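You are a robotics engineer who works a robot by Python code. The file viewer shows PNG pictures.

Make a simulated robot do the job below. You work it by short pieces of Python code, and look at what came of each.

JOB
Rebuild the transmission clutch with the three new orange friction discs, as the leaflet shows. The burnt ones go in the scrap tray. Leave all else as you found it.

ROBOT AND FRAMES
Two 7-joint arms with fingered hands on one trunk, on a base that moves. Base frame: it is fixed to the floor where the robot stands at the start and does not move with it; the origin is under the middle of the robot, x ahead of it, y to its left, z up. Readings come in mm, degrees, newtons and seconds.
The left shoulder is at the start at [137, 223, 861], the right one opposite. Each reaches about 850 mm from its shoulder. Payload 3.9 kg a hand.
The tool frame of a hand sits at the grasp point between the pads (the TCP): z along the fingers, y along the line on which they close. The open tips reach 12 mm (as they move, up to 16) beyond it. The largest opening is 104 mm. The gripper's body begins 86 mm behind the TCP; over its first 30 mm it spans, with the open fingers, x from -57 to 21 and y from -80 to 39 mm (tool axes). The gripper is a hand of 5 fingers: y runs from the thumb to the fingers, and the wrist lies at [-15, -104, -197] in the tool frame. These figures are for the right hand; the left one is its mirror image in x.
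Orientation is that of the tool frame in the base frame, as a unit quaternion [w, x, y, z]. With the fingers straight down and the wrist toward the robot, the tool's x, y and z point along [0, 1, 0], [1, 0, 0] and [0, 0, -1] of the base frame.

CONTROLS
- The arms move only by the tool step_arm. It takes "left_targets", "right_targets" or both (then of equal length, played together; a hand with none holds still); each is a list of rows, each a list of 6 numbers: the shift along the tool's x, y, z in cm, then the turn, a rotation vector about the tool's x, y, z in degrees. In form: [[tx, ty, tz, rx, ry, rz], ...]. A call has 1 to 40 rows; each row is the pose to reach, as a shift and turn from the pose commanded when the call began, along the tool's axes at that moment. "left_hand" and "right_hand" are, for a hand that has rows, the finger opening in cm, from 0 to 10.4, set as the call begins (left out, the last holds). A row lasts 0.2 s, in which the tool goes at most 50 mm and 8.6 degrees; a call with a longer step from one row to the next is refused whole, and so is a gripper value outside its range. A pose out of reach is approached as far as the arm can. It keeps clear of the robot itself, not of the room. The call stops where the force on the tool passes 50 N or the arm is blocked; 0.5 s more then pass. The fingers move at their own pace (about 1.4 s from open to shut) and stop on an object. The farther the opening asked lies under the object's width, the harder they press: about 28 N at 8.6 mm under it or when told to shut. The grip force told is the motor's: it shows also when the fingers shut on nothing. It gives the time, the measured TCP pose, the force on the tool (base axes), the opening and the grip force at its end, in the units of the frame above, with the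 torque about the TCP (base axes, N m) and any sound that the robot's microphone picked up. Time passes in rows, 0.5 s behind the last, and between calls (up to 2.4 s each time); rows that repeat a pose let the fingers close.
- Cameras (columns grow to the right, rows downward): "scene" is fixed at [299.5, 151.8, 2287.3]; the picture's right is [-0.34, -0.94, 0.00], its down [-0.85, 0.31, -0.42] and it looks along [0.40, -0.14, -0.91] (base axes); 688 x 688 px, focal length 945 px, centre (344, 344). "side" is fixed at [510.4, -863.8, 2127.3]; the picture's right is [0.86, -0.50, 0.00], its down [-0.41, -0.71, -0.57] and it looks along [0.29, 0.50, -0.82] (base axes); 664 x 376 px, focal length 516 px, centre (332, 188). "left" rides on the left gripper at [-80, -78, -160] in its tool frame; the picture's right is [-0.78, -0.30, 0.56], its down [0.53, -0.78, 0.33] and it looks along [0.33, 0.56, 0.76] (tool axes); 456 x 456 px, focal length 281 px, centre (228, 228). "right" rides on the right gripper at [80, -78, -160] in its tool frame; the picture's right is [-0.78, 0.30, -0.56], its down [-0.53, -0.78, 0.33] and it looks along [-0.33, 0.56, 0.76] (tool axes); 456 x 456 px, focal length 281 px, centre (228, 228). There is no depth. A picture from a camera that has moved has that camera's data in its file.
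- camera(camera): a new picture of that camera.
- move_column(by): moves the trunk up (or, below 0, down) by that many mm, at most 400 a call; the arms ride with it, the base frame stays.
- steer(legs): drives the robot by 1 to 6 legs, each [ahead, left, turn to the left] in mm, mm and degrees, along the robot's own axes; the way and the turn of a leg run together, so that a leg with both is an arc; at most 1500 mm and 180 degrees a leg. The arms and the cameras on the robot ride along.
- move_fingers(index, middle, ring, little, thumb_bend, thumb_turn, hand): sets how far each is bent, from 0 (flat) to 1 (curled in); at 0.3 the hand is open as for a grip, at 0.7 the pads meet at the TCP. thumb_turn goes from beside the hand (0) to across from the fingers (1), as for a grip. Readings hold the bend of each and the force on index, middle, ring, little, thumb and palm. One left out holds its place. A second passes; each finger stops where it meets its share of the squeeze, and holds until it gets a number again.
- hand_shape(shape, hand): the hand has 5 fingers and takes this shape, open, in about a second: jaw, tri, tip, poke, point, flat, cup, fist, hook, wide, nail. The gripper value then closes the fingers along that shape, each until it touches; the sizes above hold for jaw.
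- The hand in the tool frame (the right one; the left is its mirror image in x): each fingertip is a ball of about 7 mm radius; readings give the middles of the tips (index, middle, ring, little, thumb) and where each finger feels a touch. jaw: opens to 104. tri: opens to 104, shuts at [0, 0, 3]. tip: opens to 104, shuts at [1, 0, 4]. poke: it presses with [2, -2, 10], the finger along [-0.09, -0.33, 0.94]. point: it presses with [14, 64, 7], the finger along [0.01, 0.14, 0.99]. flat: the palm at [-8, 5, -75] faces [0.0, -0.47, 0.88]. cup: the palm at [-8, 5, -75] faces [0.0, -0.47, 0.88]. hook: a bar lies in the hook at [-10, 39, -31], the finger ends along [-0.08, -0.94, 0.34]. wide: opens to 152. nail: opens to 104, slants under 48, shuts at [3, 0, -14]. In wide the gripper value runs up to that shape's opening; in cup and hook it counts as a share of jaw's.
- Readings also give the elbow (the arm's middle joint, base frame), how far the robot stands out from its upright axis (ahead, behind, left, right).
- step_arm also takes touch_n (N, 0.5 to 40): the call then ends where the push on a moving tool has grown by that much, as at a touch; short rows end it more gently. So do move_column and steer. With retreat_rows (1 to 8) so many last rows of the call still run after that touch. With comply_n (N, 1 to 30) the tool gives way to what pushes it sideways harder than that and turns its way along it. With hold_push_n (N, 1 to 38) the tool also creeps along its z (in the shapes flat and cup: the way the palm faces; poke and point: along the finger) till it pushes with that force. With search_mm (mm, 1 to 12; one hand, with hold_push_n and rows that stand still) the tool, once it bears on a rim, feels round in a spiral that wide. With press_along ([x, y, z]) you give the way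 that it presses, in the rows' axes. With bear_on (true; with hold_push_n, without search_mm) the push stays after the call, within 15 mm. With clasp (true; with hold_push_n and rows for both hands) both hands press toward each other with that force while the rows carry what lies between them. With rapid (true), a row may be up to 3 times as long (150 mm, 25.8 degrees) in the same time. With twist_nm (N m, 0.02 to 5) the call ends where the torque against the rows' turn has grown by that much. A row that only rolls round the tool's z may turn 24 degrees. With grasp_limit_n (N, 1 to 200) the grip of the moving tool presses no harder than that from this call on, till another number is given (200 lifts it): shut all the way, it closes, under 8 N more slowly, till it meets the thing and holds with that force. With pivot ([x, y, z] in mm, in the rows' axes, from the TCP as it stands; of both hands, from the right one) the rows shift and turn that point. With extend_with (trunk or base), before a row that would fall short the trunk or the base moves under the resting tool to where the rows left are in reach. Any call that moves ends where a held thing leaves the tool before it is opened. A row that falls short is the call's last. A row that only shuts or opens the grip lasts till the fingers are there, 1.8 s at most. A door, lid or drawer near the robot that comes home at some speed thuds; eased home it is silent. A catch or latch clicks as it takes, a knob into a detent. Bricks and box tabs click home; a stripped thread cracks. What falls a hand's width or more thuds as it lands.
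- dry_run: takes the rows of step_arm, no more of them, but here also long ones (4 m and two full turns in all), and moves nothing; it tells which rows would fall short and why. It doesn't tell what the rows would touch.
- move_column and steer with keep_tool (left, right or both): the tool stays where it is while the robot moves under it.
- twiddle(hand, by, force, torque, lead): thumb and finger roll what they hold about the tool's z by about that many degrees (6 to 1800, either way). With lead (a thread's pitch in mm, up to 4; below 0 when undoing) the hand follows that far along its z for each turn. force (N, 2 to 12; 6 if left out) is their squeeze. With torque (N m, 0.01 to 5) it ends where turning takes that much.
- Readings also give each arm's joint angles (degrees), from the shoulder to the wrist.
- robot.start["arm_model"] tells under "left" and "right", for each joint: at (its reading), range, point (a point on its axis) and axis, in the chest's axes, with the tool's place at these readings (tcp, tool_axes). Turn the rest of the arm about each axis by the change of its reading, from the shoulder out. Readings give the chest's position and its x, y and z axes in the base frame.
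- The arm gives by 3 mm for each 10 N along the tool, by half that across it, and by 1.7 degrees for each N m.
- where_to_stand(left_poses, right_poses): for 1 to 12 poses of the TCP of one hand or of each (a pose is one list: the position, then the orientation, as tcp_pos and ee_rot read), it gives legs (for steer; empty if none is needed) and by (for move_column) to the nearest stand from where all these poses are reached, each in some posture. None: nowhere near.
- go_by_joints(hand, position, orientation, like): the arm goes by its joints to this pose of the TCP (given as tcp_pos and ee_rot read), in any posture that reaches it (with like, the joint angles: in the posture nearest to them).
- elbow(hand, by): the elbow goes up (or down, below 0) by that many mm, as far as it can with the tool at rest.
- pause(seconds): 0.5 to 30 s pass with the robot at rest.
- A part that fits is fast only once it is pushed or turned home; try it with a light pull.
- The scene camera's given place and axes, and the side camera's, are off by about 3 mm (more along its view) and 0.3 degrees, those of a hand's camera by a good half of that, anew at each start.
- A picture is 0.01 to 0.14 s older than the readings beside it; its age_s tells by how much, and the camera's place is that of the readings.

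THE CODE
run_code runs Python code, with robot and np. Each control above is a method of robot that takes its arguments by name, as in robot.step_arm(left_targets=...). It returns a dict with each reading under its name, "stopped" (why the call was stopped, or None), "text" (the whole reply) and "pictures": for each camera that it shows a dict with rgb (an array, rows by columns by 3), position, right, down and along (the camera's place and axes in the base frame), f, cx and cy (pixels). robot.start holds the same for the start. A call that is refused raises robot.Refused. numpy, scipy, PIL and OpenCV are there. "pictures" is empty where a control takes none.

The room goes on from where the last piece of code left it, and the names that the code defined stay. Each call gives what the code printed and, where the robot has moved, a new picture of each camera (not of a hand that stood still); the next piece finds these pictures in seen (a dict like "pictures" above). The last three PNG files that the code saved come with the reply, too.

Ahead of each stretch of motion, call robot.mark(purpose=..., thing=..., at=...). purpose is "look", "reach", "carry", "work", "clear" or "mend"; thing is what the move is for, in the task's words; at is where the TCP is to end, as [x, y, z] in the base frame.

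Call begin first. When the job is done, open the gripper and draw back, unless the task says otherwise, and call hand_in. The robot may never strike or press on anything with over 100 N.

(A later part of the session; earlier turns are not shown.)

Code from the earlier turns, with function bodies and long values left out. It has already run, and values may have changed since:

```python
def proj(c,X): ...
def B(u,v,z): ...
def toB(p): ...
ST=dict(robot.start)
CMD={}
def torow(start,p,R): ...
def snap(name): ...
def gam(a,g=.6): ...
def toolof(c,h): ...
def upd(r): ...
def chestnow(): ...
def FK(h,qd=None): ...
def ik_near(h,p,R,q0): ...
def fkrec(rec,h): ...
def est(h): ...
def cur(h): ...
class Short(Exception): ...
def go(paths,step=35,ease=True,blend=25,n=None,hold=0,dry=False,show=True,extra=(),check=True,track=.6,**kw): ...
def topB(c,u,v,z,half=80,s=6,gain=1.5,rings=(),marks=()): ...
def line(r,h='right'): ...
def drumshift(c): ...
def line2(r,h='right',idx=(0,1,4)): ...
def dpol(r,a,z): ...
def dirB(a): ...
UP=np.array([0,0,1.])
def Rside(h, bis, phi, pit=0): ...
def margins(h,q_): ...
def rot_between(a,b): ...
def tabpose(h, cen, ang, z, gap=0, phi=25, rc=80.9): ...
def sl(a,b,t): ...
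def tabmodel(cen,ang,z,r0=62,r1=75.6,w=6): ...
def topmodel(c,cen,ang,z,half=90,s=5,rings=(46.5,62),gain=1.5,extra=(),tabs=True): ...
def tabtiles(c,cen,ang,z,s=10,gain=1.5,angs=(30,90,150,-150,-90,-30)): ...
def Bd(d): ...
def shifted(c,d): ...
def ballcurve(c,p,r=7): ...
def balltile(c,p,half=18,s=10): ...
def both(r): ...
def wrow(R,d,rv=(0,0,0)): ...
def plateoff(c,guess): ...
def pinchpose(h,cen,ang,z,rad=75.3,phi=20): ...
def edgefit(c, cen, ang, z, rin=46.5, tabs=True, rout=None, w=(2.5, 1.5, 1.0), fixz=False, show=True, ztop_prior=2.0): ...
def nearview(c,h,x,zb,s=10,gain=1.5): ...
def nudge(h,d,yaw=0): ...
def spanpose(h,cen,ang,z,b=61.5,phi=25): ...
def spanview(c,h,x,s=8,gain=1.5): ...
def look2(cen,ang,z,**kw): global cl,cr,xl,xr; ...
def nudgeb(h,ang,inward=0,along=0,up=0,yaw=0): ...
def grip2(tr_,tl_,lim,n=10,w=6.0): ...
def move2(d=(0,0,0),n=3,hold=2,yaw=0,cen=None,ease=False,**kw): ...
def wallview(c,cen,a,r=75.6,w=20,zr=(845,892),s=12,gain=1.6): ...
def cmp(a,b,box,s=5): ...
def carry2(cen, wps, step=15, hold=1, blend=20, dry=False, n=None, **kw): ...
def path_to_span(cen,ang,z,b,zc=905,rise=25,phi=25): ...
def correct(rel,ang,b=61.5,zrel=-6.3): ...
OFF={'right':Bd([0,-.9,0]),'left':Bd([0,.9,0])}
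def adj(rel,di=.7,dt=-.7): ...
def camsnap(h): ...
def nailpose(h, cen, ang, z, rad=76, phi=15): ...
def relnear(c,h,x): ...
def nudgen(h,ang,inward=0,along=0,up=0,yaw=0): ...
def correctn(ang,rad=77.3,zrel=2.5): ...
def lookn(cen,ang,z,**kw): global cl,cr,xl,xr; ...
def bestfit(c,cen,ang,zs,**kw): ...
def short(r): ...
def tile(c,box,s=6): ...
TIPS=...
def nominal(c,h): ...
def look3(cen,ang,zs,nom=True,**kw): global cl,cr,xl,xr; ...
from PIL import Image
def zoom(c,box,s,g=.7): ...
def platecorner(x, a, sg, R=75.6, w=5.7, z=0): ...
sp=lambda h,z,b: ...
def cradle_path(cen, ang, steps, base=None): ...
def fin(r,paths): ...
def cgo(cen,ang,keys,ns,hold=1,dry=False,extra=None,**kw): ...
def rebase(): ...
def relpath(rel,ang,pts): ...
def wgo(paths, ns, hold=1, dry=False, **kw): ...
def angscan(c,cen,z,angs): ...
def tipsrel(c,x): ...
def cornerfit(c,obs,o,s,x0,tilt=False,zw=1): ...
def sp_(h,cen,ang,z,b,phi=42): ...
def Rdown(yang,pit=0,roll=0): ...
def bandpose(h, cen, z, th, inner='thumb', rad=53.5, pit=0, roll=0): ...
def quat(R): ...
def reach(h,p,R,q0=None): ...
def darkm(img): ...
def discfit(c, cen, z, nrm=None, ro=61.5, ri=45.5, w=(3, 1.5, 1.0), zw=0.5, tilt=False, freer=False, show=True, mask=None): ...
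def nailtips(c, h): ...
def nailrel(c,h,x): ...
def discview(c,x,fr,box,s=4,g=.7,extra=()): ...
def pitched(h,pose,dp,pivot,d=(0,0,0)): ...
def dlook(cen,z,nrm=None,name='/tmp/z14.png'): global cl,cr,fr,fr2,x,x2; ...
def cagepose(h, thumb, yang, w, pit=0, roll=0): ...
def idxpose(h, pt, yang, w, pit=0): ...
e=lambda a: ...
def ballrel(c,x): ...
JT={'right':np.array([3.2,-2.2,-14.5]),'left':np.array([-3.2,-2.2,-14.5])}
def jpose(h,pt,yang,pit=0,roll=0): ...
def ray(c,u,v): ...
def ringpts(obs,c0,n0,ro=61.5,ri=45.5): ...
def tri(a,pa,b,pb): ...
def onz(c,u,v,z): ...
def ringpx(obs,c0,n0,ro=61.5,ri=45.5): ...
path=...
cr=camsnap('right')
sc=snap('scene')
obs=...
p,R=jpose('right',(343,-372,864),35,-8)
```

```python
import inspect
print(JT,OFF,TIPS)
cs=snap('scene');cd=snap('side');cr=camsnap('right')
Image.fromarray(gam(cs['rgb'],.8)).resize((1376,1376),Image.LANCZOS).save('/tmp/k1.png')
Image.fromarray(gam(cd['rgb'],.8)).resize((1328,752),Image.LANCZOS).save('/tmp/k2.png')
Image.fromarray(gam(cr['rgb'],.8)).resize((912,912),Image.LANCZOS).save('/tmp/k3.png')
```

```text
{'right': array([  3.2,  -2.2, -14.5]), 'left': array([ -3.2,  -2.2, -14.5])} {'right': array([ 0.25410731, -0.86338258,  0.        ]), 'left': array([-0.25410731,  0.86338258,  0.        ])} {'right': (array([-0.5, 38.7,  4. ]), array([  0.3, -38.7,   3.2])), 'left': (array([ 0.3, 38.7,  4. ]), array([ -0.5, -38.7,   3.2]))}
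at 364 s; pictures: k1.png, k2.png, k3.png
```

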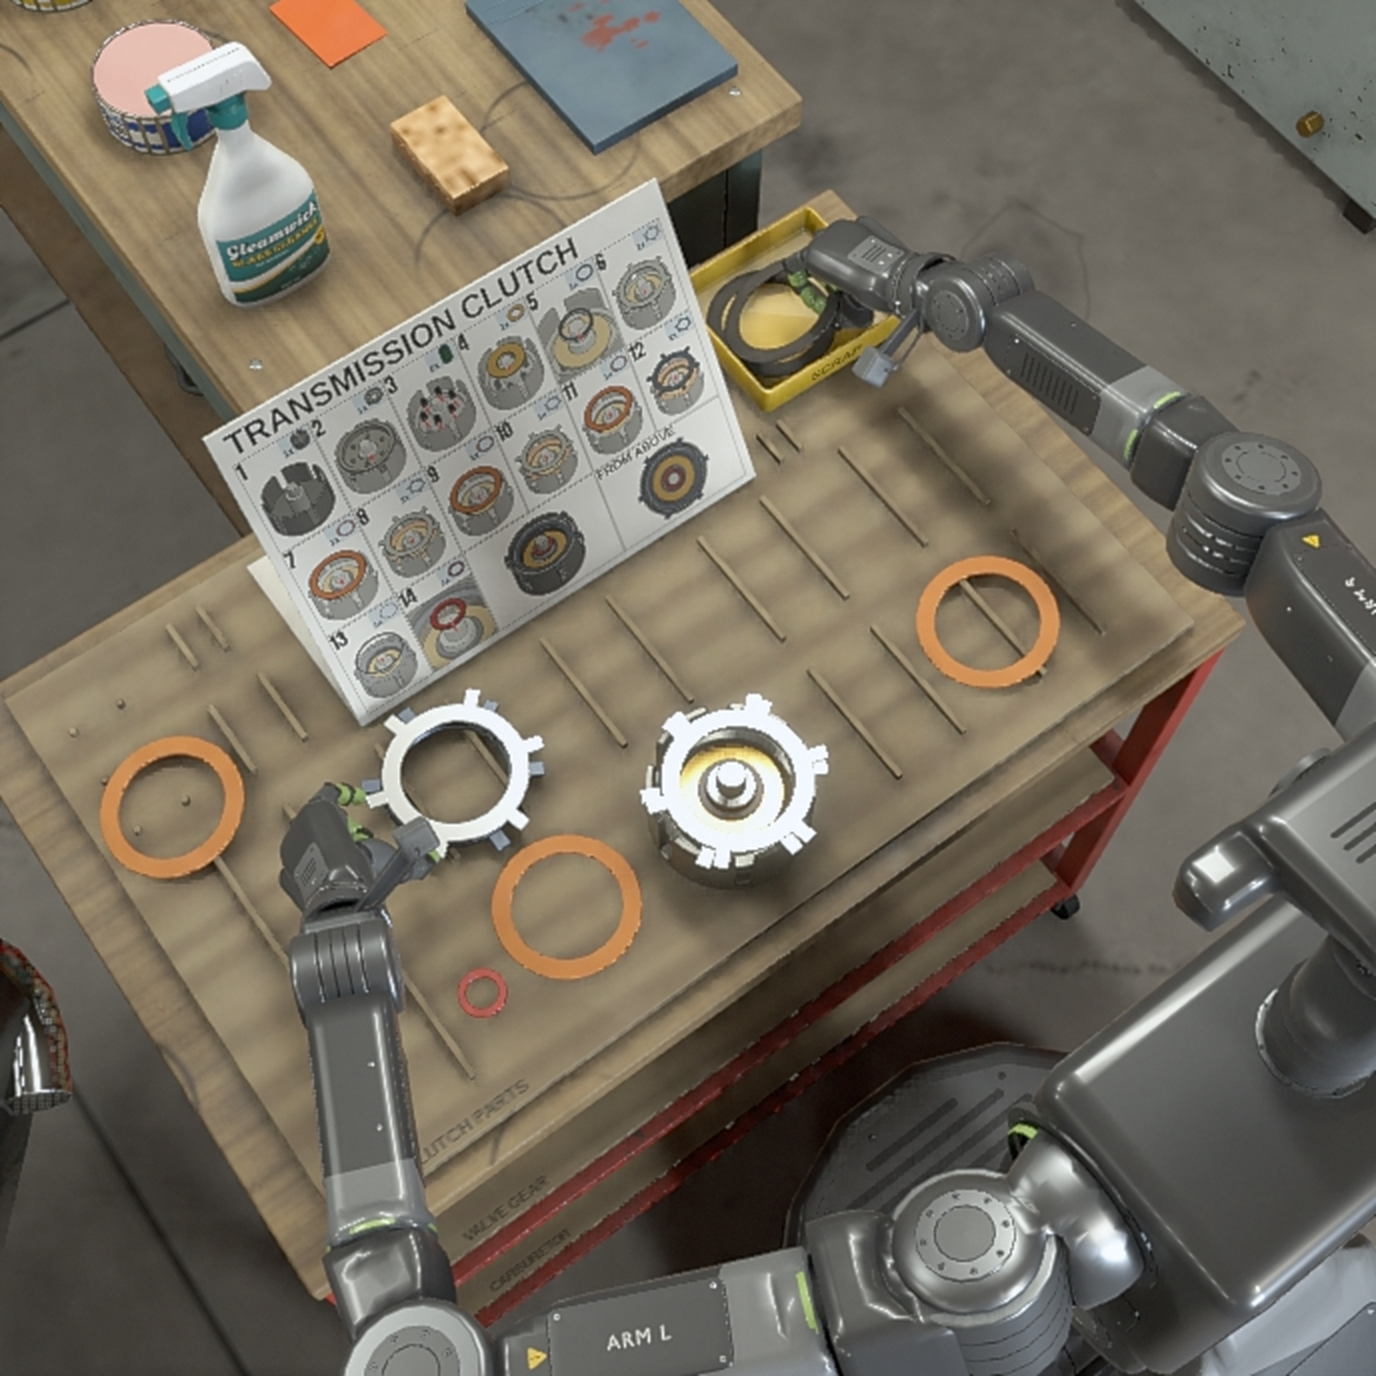

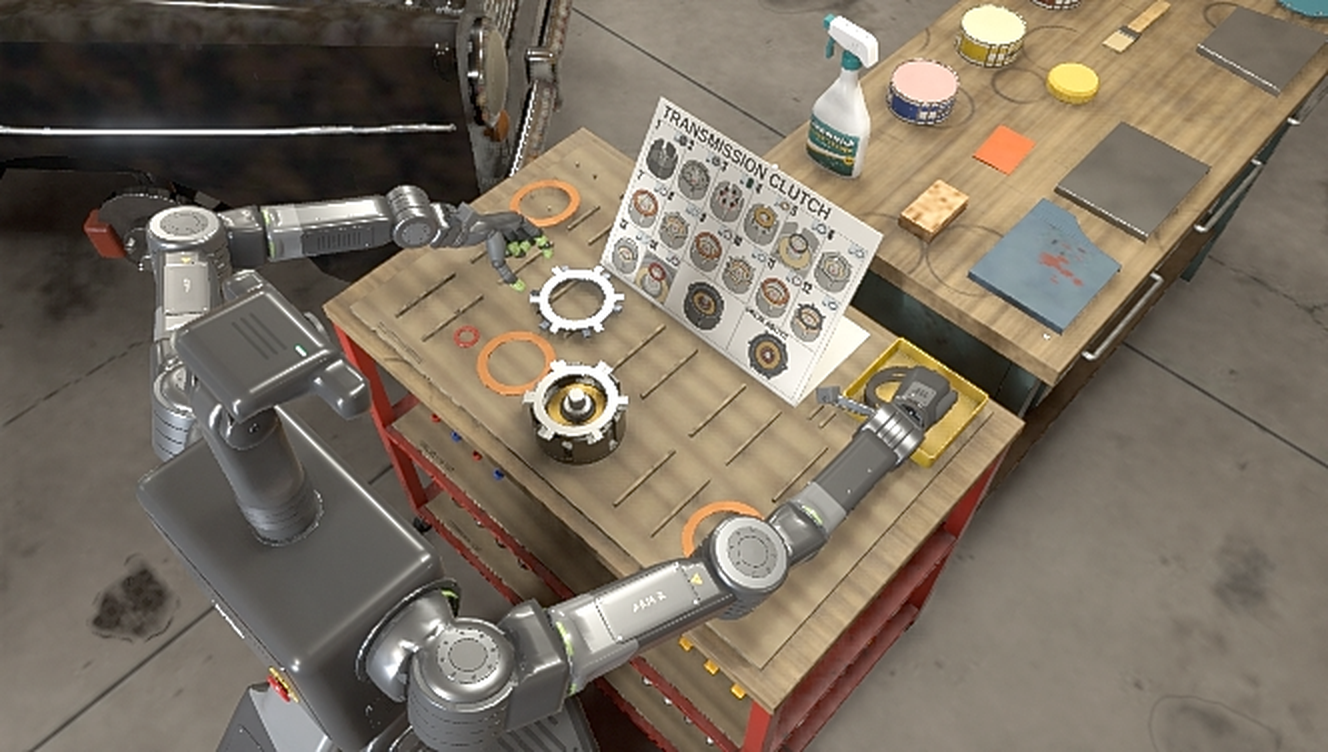

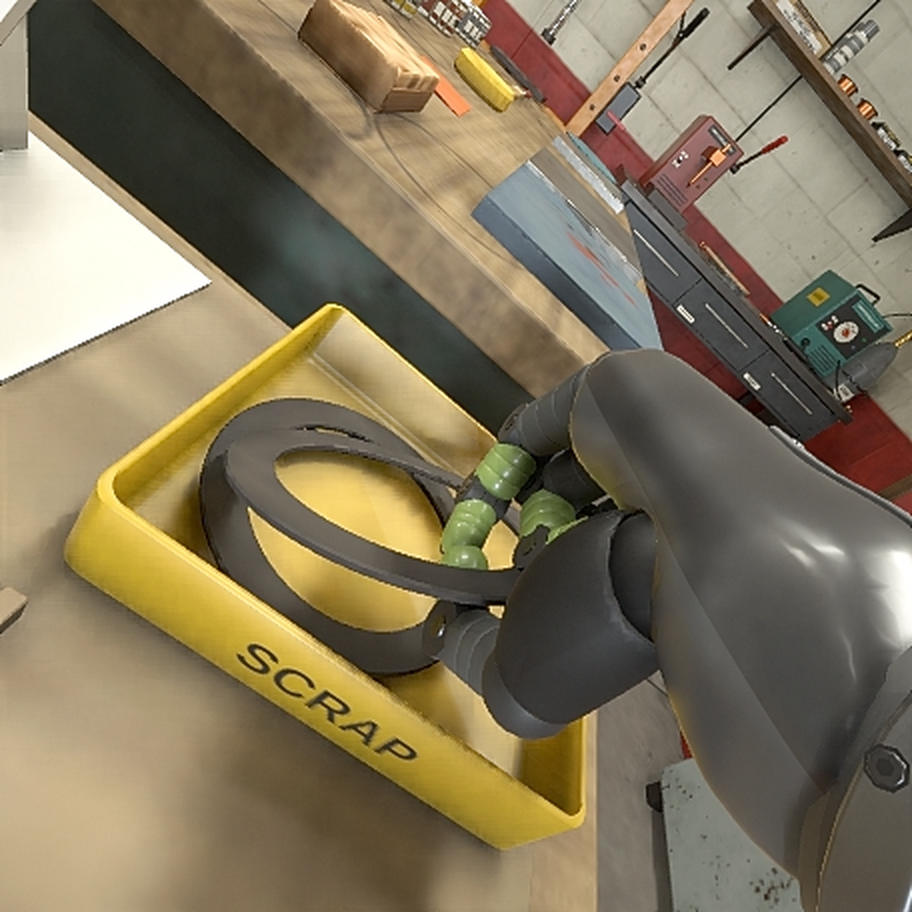

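```python
p,R=CMD['right'];print(toB(p+R.apply(JT['right'])),ST['right_joint angles'],ST['right_grip_width'])
for J,yaw,pit in [((340,-378,864),9,-20),((340,-378,864),9,-28),((340,-378,864),20,-25),((340,-378,864),28,-25),((338,-378,864),20,-32),((335,-380,862),15,-25),((335,-380,862),5,-20),((340,-378,864),30,-35)]:
    P=jpose('right',J,yaw,pit)
    t=robot.dry_run(right_targets=[torow(CMD['right'],*P)])['text']
    print(J,yaw,pit,reach('right',*P),t[:160].replace('\n',' '))
print([ (j['range']) for j in robot.start['arm_model']['right']['joints']] if 'joints' in robot.start['arm_model']['right'] else robot.start['arm_model']['right'].keys())
```

```text
[ 338.  -350.9  861. ] [75.5, 18.5, -73.9, 21.5, 88.7, -22.0, -17.0] 0.0
(340, -378, 864) 9 -20 (array([ 77.,  14., -63.,   7.,  99., -24., -40.]), np.float64(3.9)) every row is in reach right fingertips at the last pose, as now bent (base frame): [[1260.0, -345.0, 868.0], [1247.0, -366.0, 908.0], [1251.0, -382.0, 914.0], [
(340, -378, 864) 9 -28 (array([ 71.,  21., -61.,  21.,  99., -16., -38.]), np.float64(0.0)) every row is in reach right fingertips at the last pose, as now bent (base frame): [[1260.0, -345.0, 869.0], [1242.0, -369.0, 905.0], [1245.0, -385.0, 911.0], [
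(340, -378, 864) 20 -25 (array([ 74.,  16., -49.,   7., 111., -29., -69.]), np.float64(12.1)) right hand would fall short: row 1 (row 1: the arm is stretched; short by 15.0 mm and 6.0 degrees; the last pose is in reach with the trunk moved by -150.0 mm; 
(340, -378, 864) 28 -25 (array([ 74.,  17., -46.,   7., 113., -35., -77.]), np.float64(23.5)) right hand would fall short: row 1 (row 1: the arm is stretched; short by 19.0 mm and 14.0 degrees; the last pose is in reach with the trunk moved by -150.0 mm;
(338, -378, 864) 20 -32 (array([ 72.,  16., -39.,   7., 118., -29., -84.]), np.float64(7.1)) right hand would fall short: row 1 (row 1: the arm is stretched; short by 5.0 mm and 3.0 degrees; the last pose is in reach with the trunk moved by -100.0 mm; w
(335, -380, 862) 15 -25 (array([ 74.,  16., -51.,   8., 109., -27., -63.]), np.float64(2.6)) every row is in reach right fingertips at the last pose, as now bent (base frame): [[1255.0, -348.0, 867.0], [1242.0, -372.0, 904.0], [1247.0, -388.0, 910.0], [
(335, -380, 862) 5 -20 (array([ 76.,  19., -74.,  19.,  88., -21., -15.]), np.float64(0.0)) every row is in reach right fingertips at the last pose, as now bent (base frame): [[1256.0, -348.0, 866.0], [1242.0, -369.0, 906.0], [1244.0, -385.0, 912.0], [
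(340, -378, 864) 30 -35 (array([ 71.,  17., -36.,   7., 122., -36., -94.]), np.float64(24.2)) right hand would fall short: row 1 (row 1: the arm is stretched; short by 16.0 mm and 16.0 degrees; the last pose is in reach with the trunk moved by -150.0 mm;
dict_keys(['at', 'range', 'point', 'axis', 'slides', 'tcp', 'tool_axes'])
at 368 s; pictures: scene, side
```

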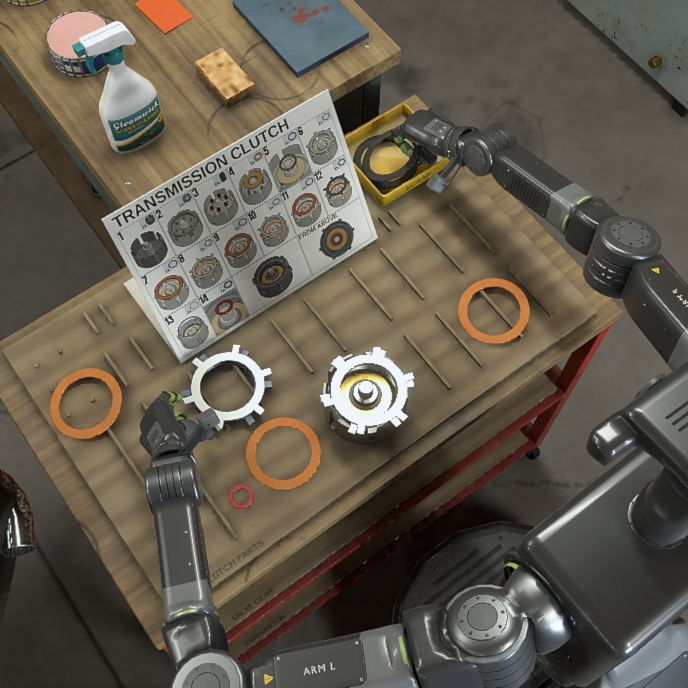

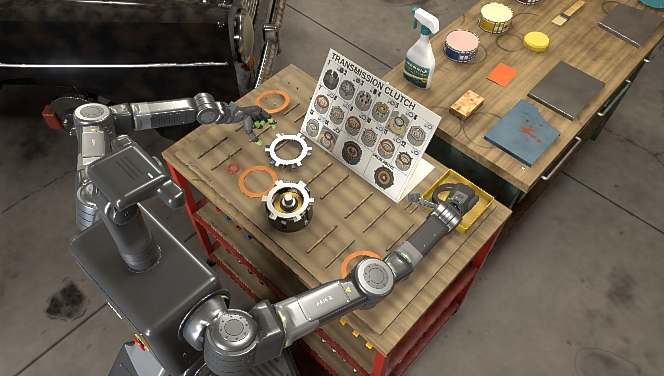

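```python
robot.mark(purpose='carry',thing='burnt friction disc',at=list(jpose('right',(338,-382,860),8,-24)[0]))
r=wgo({'right':[jpose('right',(338,-382,860),8,-24)]},[7],hold=1)
cr=camsnap('right');cs=snap('scene')
a=np.array(Image.fromarray(gam(cr['rgb'],.7)).resize((912,912),Image.LANCZOS))
b=topB(cs,365,-345,835,half=114,s=4)
Image.fromarray(np.hstack([a,b[:912,:912]])).save('/tmp/k4.png')
```

```text
t 370.0 [ 345.3 -386.   851.6] F None M [-0.02, 0.0, 0.0] w 0.0 g 7.8 
      0 0.0 tip [5.7, 3.6, -14.1] touch None
      1 0.1 tip [-8.9, -2.6, -57.9] touch None
      4 0.1 tip [1.7, -5.9, -14.5] touch None
[-1. -1.  4.] [0.4, 0.4, -0.7] [74.4, 22.6, -74.8, 23.9, 96.5, -17.6, -23.3]
at 370 s; pictures: scene, right, side, k4.png
```

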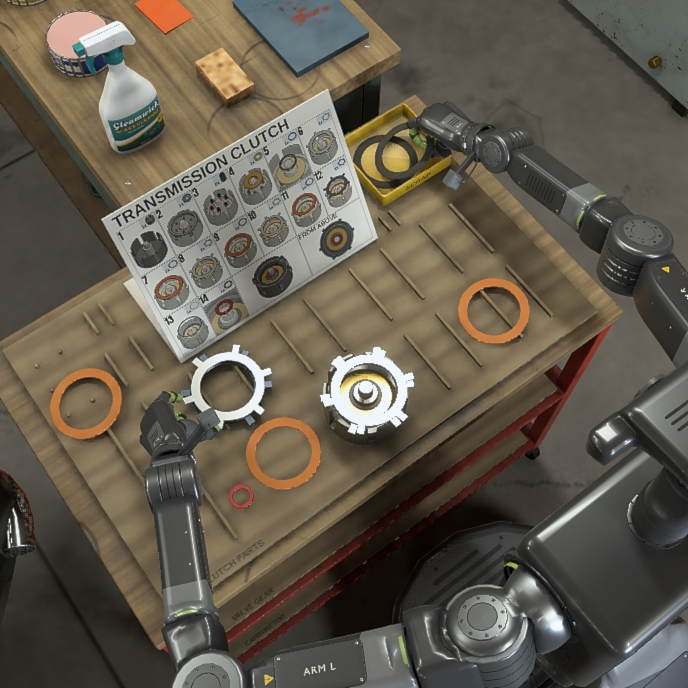

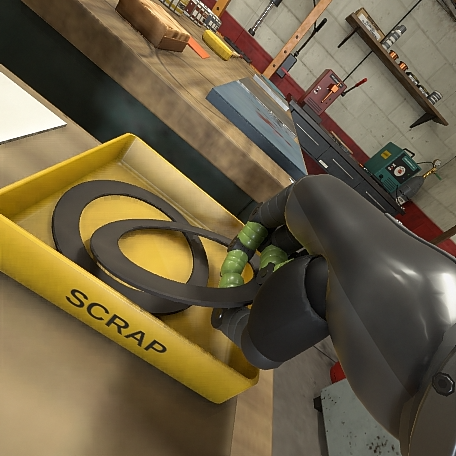

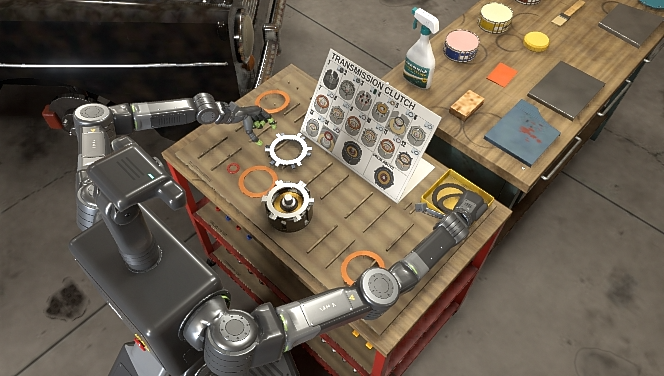

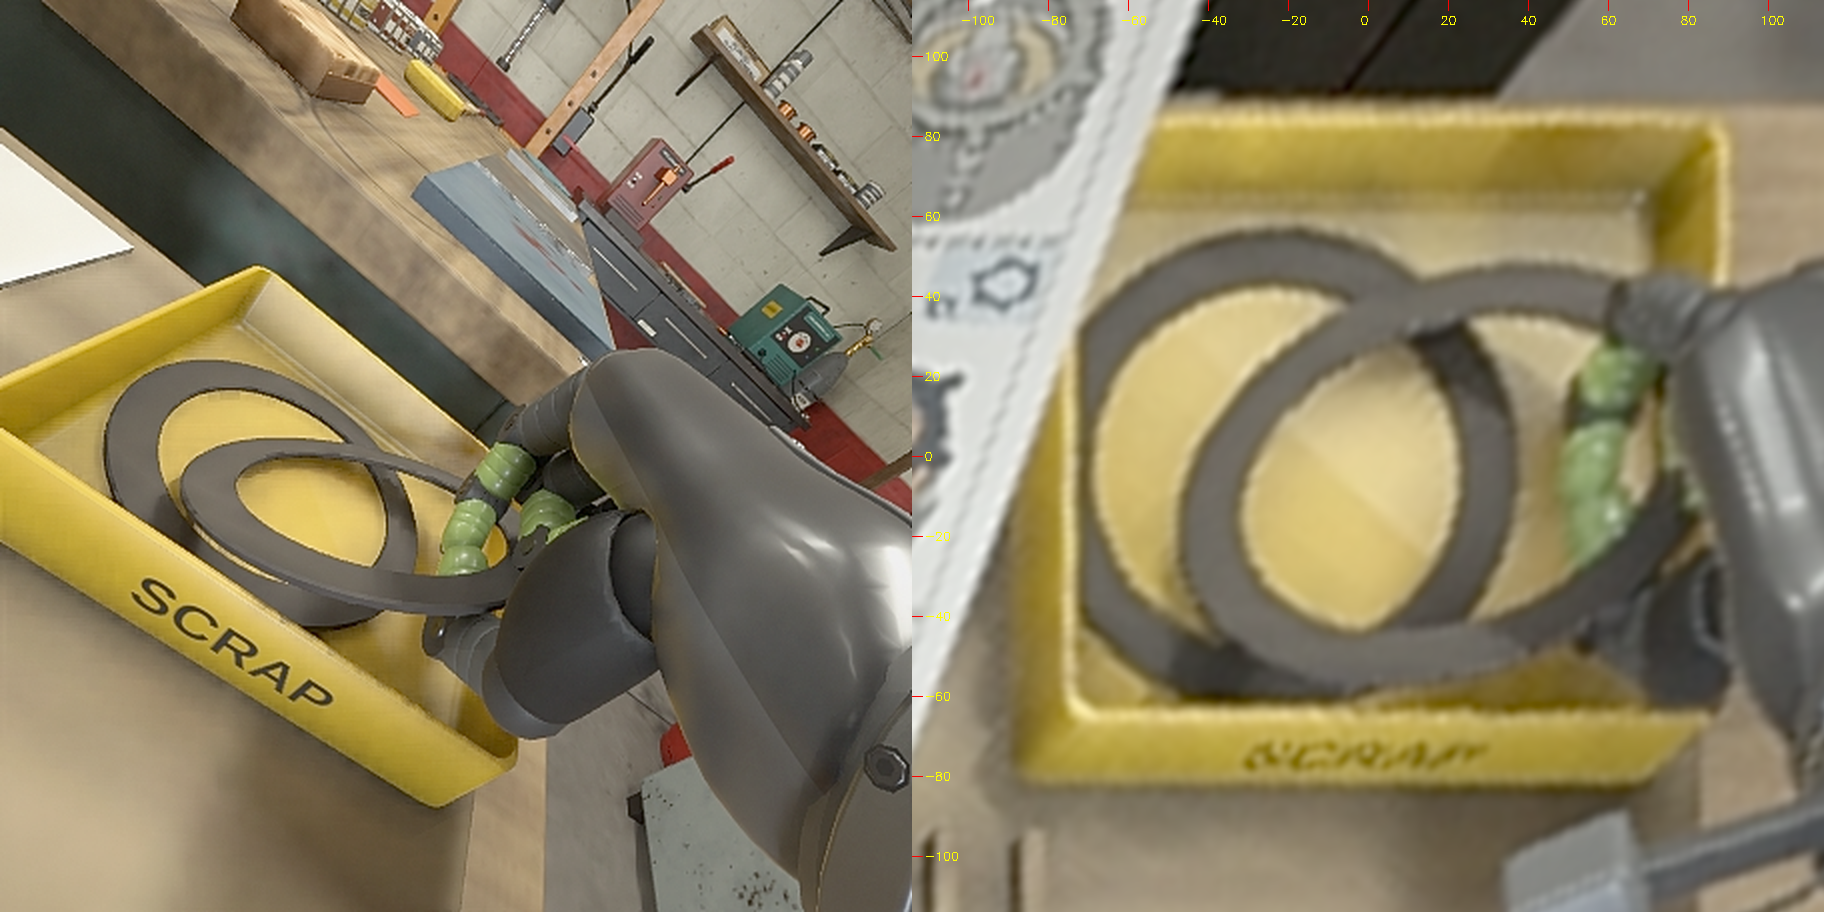

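```python
im=zoom(cr,(60,190,300,340),6);Image.fromarray(im).save('/tmp/k5.png')
print(toB(cr['tips'][0]),toB(cr['tips'][4]))
```

```text
(obs, c0, n0, ro=61.5, ri=45.5)
[ 342.49209659 -381.23053229  865.19270529] [ 334.28749997 -386.4211446   861.70671359]
at 370 s; pictures: k5.png
```

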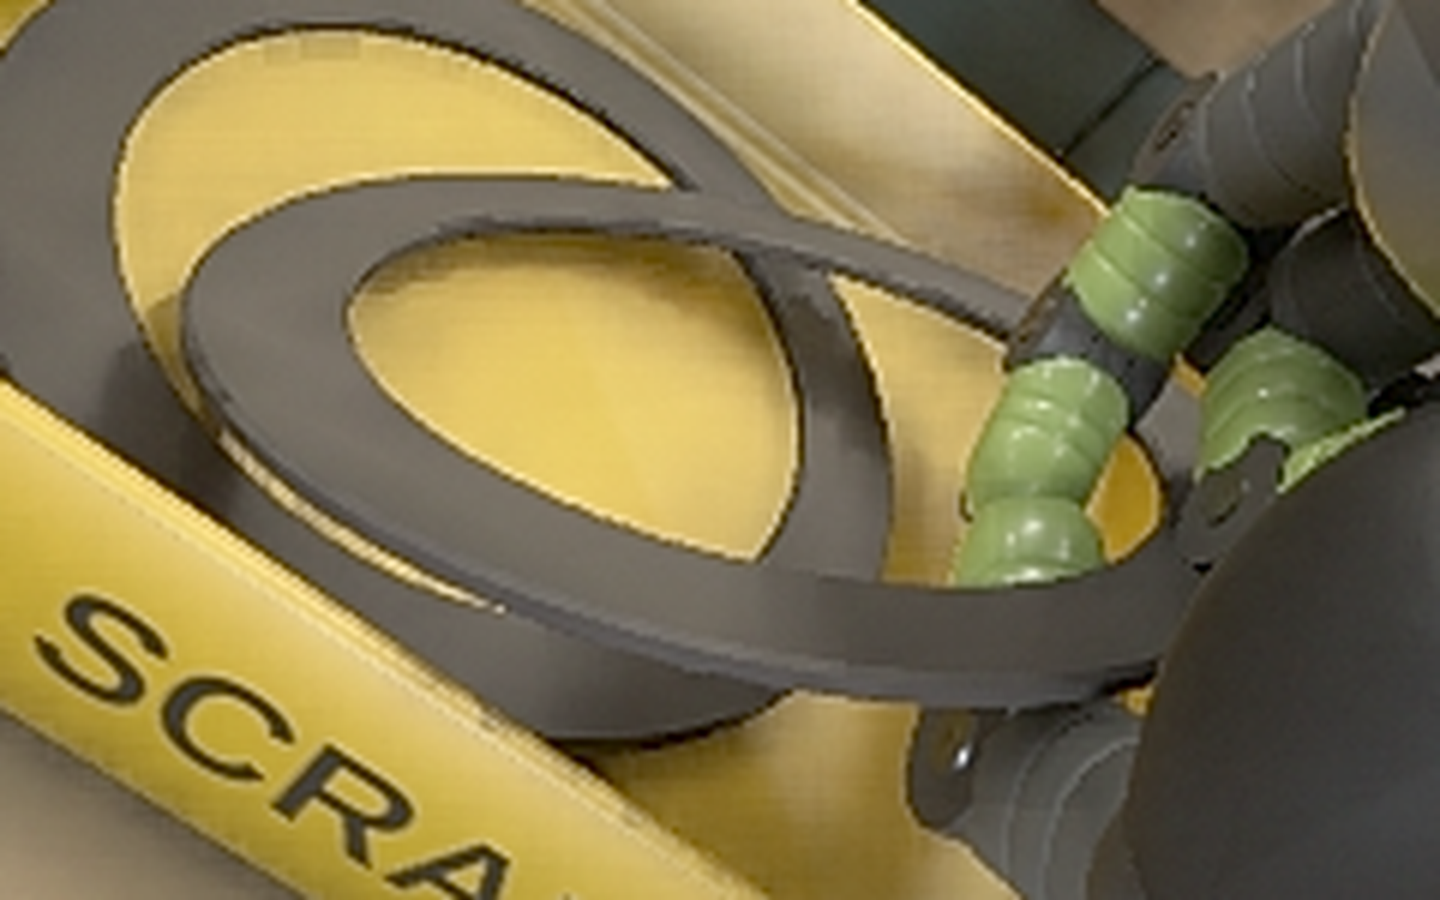

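```python
po=[(185,310),(230,235),(330,188),(480,175),(640,184),(860,236),(1010,296),(215,410),(330,505),(500,595),(700,650),(900,672),(1100,665)]
pi=[(347,315),(400,250),(520,218),(680,224),(400,405),(520,485),(680,545),(850,582),(1000,590),(1110,562),(1162,500)]
# scene points from the top view
def tv(px,py): return proj(cs,B(365+(114-py/4),-345-((px-912)/4-114),835)[None])[0]
so=[tv(*p) for p in[(1180,520),(1230,385),(1330,308),(1500,263),(1230,640),(1350,678),(1500,655)]]
si=[tv(*p) for p in[(1240,510),(1290,395),(1400,333),(1520,315),(1290,610),(1380,633),(1500,612)]]
c9,n9=ringpx([(cr,np.array([60,190]),6,po,pi),(cs,np.zeros(2),1,so,si)],B(360,-365,848),Bd((.45,.25,.85)))
```

```text
centre [ 353.9 -357.7  848.2] normal [0.27 0.41 0.87] rms px 0.79 lowest [ 383.6 -313.1  817.9] highest [ 324.2 -402.3  878.4] v range -414.0 -302.0
at 370 s; pictures: none, as the robot has not moved
```

```python
P=jpose('right',(352,-368,852),5,-29)
print(reach('right',*P))
robot.mark(purpose='carry',thing='burnt friction disc',at=list(P[0]))
r=wgo({'right':[P]},[7],hold=1)
cr=camsnap('right');cs=snap('scene')
a=np.array(Image.fromarray(gam(cr['rgb'],.7)).resize((912,912),Image.LANCZOS))
b=topB(cs,365,-345,835,half=114,s=4)
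Image.fromarray(np.hstack([a,b[:912,:912]])).save('/tmp/k6.png')
```

```text
(array([ 73.,  12., -57.,   8., 109., -13., -53.]), np.float64(1.9))
t 371.9 [ 360.6 -371.4  843.7] F None M [-0.03, -0.01, 0.03] w 0.0 g 7.9 
      0 0.2 tip [4.8, 2.8, -13.3] touch None
      1 0.1 tip [-8.9, -2.6, -57.9] touch None
      4 0.4 tip [1.7, -5.9, -14.5] touch [2.0, -25.3, -35.8]
[-0.6 -0.1  3.3] [0.0, -0.1, -0.4] [72.4, 17.5, -70.4, 18.0, 98.2, -10.2, -28.8]
at 372 s; pictures: scene, right, side, k6.png
```

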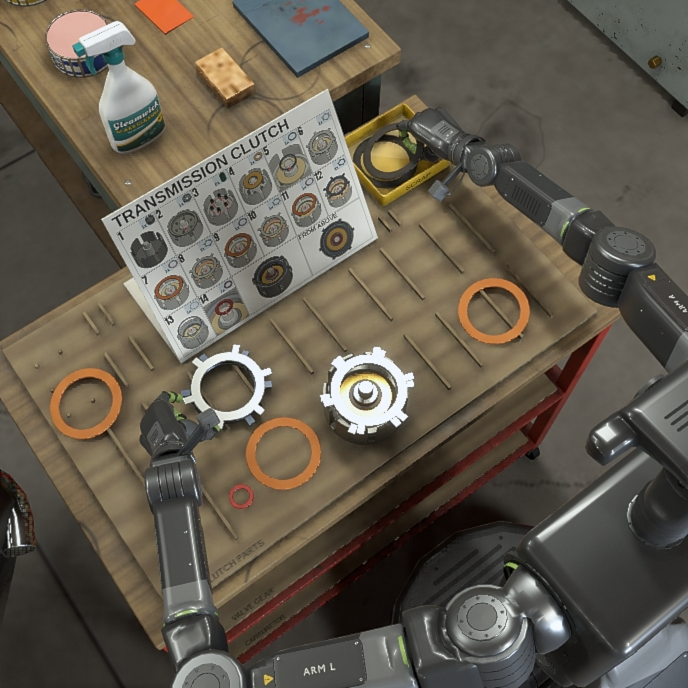

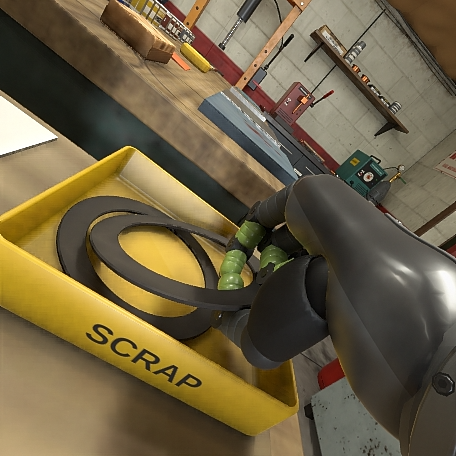

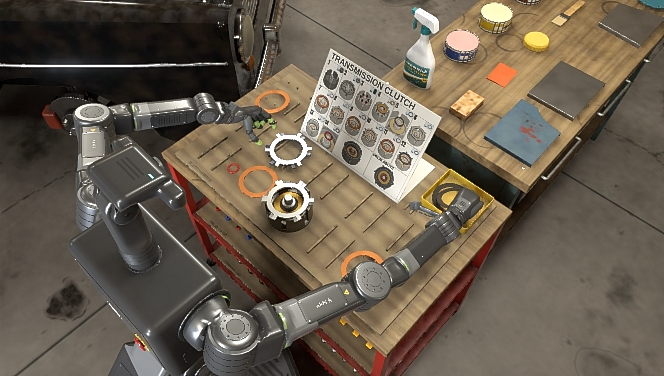

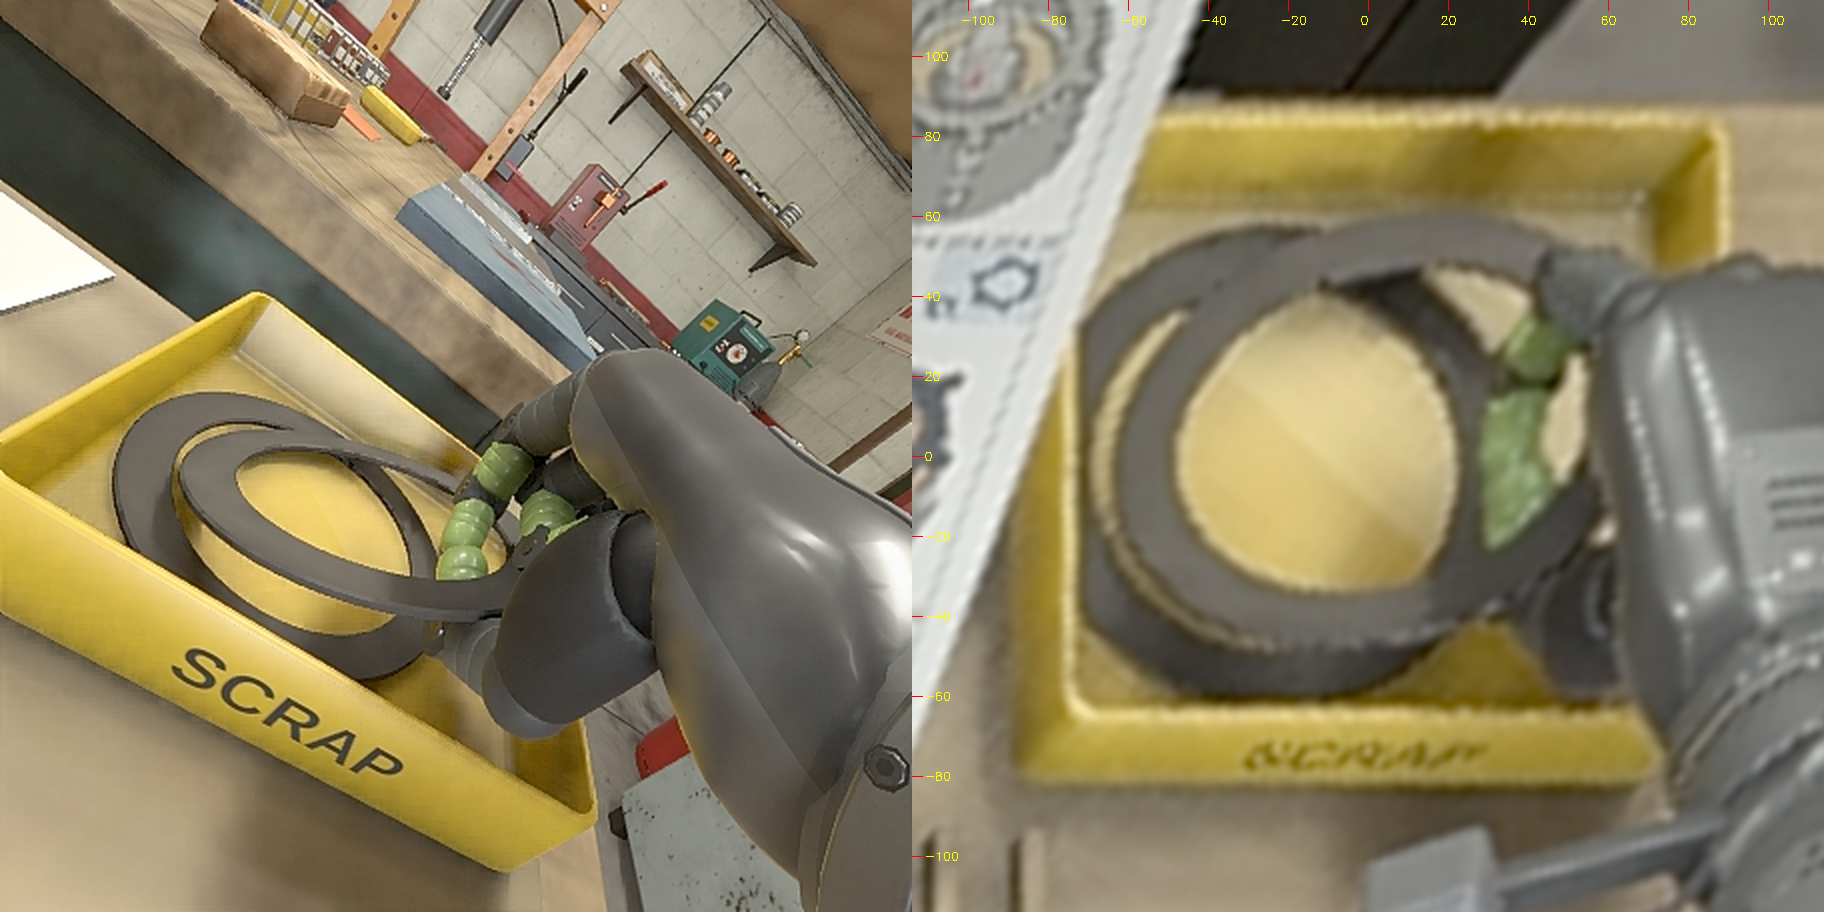

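```python
P0=jpose('right',(349,-372,858),5,-25);P=jpose('right',(339,-380,873),4,-18)
robot.mark(purpose='clear',thing='burnt friction disc',at=list(P[0]))
r=wgo({'right':[P0,P]},[3,5],hold=1,right_hand=7.0)
cr=camsnap('right');cs=snap('scene')
a=np.array(Image.fromarray(gam(cr['rgb'],.7)).resize((912,912),Image.LANCZOS))
b=topB(cs,365,-345,822,half=114,s=4)
Image.fromarray(np.hstack([a,b[:912,:912]])).save('/tmp/k7.png')
print(toB(cr['tips'][0]),toB(cr['tips'][4]))
```

```text
t 374.4 [ 344.6 -383.8  863.7] F None M [-0.03, 0.0, -0.03] w 70.5 g 0.0 
      0 0.0 tip [0.0, 40.4, 2.6] touch None
      1 0.1 tip [-8.8, -4.1, -47.0] touch None
      4 0.0 tip [-0.4, -43.2, 2.6] touch None
[-1.2 -0.1  3.8] [0.0, -0.1, -0.6] [78.9, 20.4, -82.1, 21.8, 86.7, -23.8, -5.5]
[ 385.20607486 -381.65468035  872.5461052 ] [ 305.86694275 -387.6306272   846.8807555 ]
at 374 s; pictures: scene, right, side, k7.png
```

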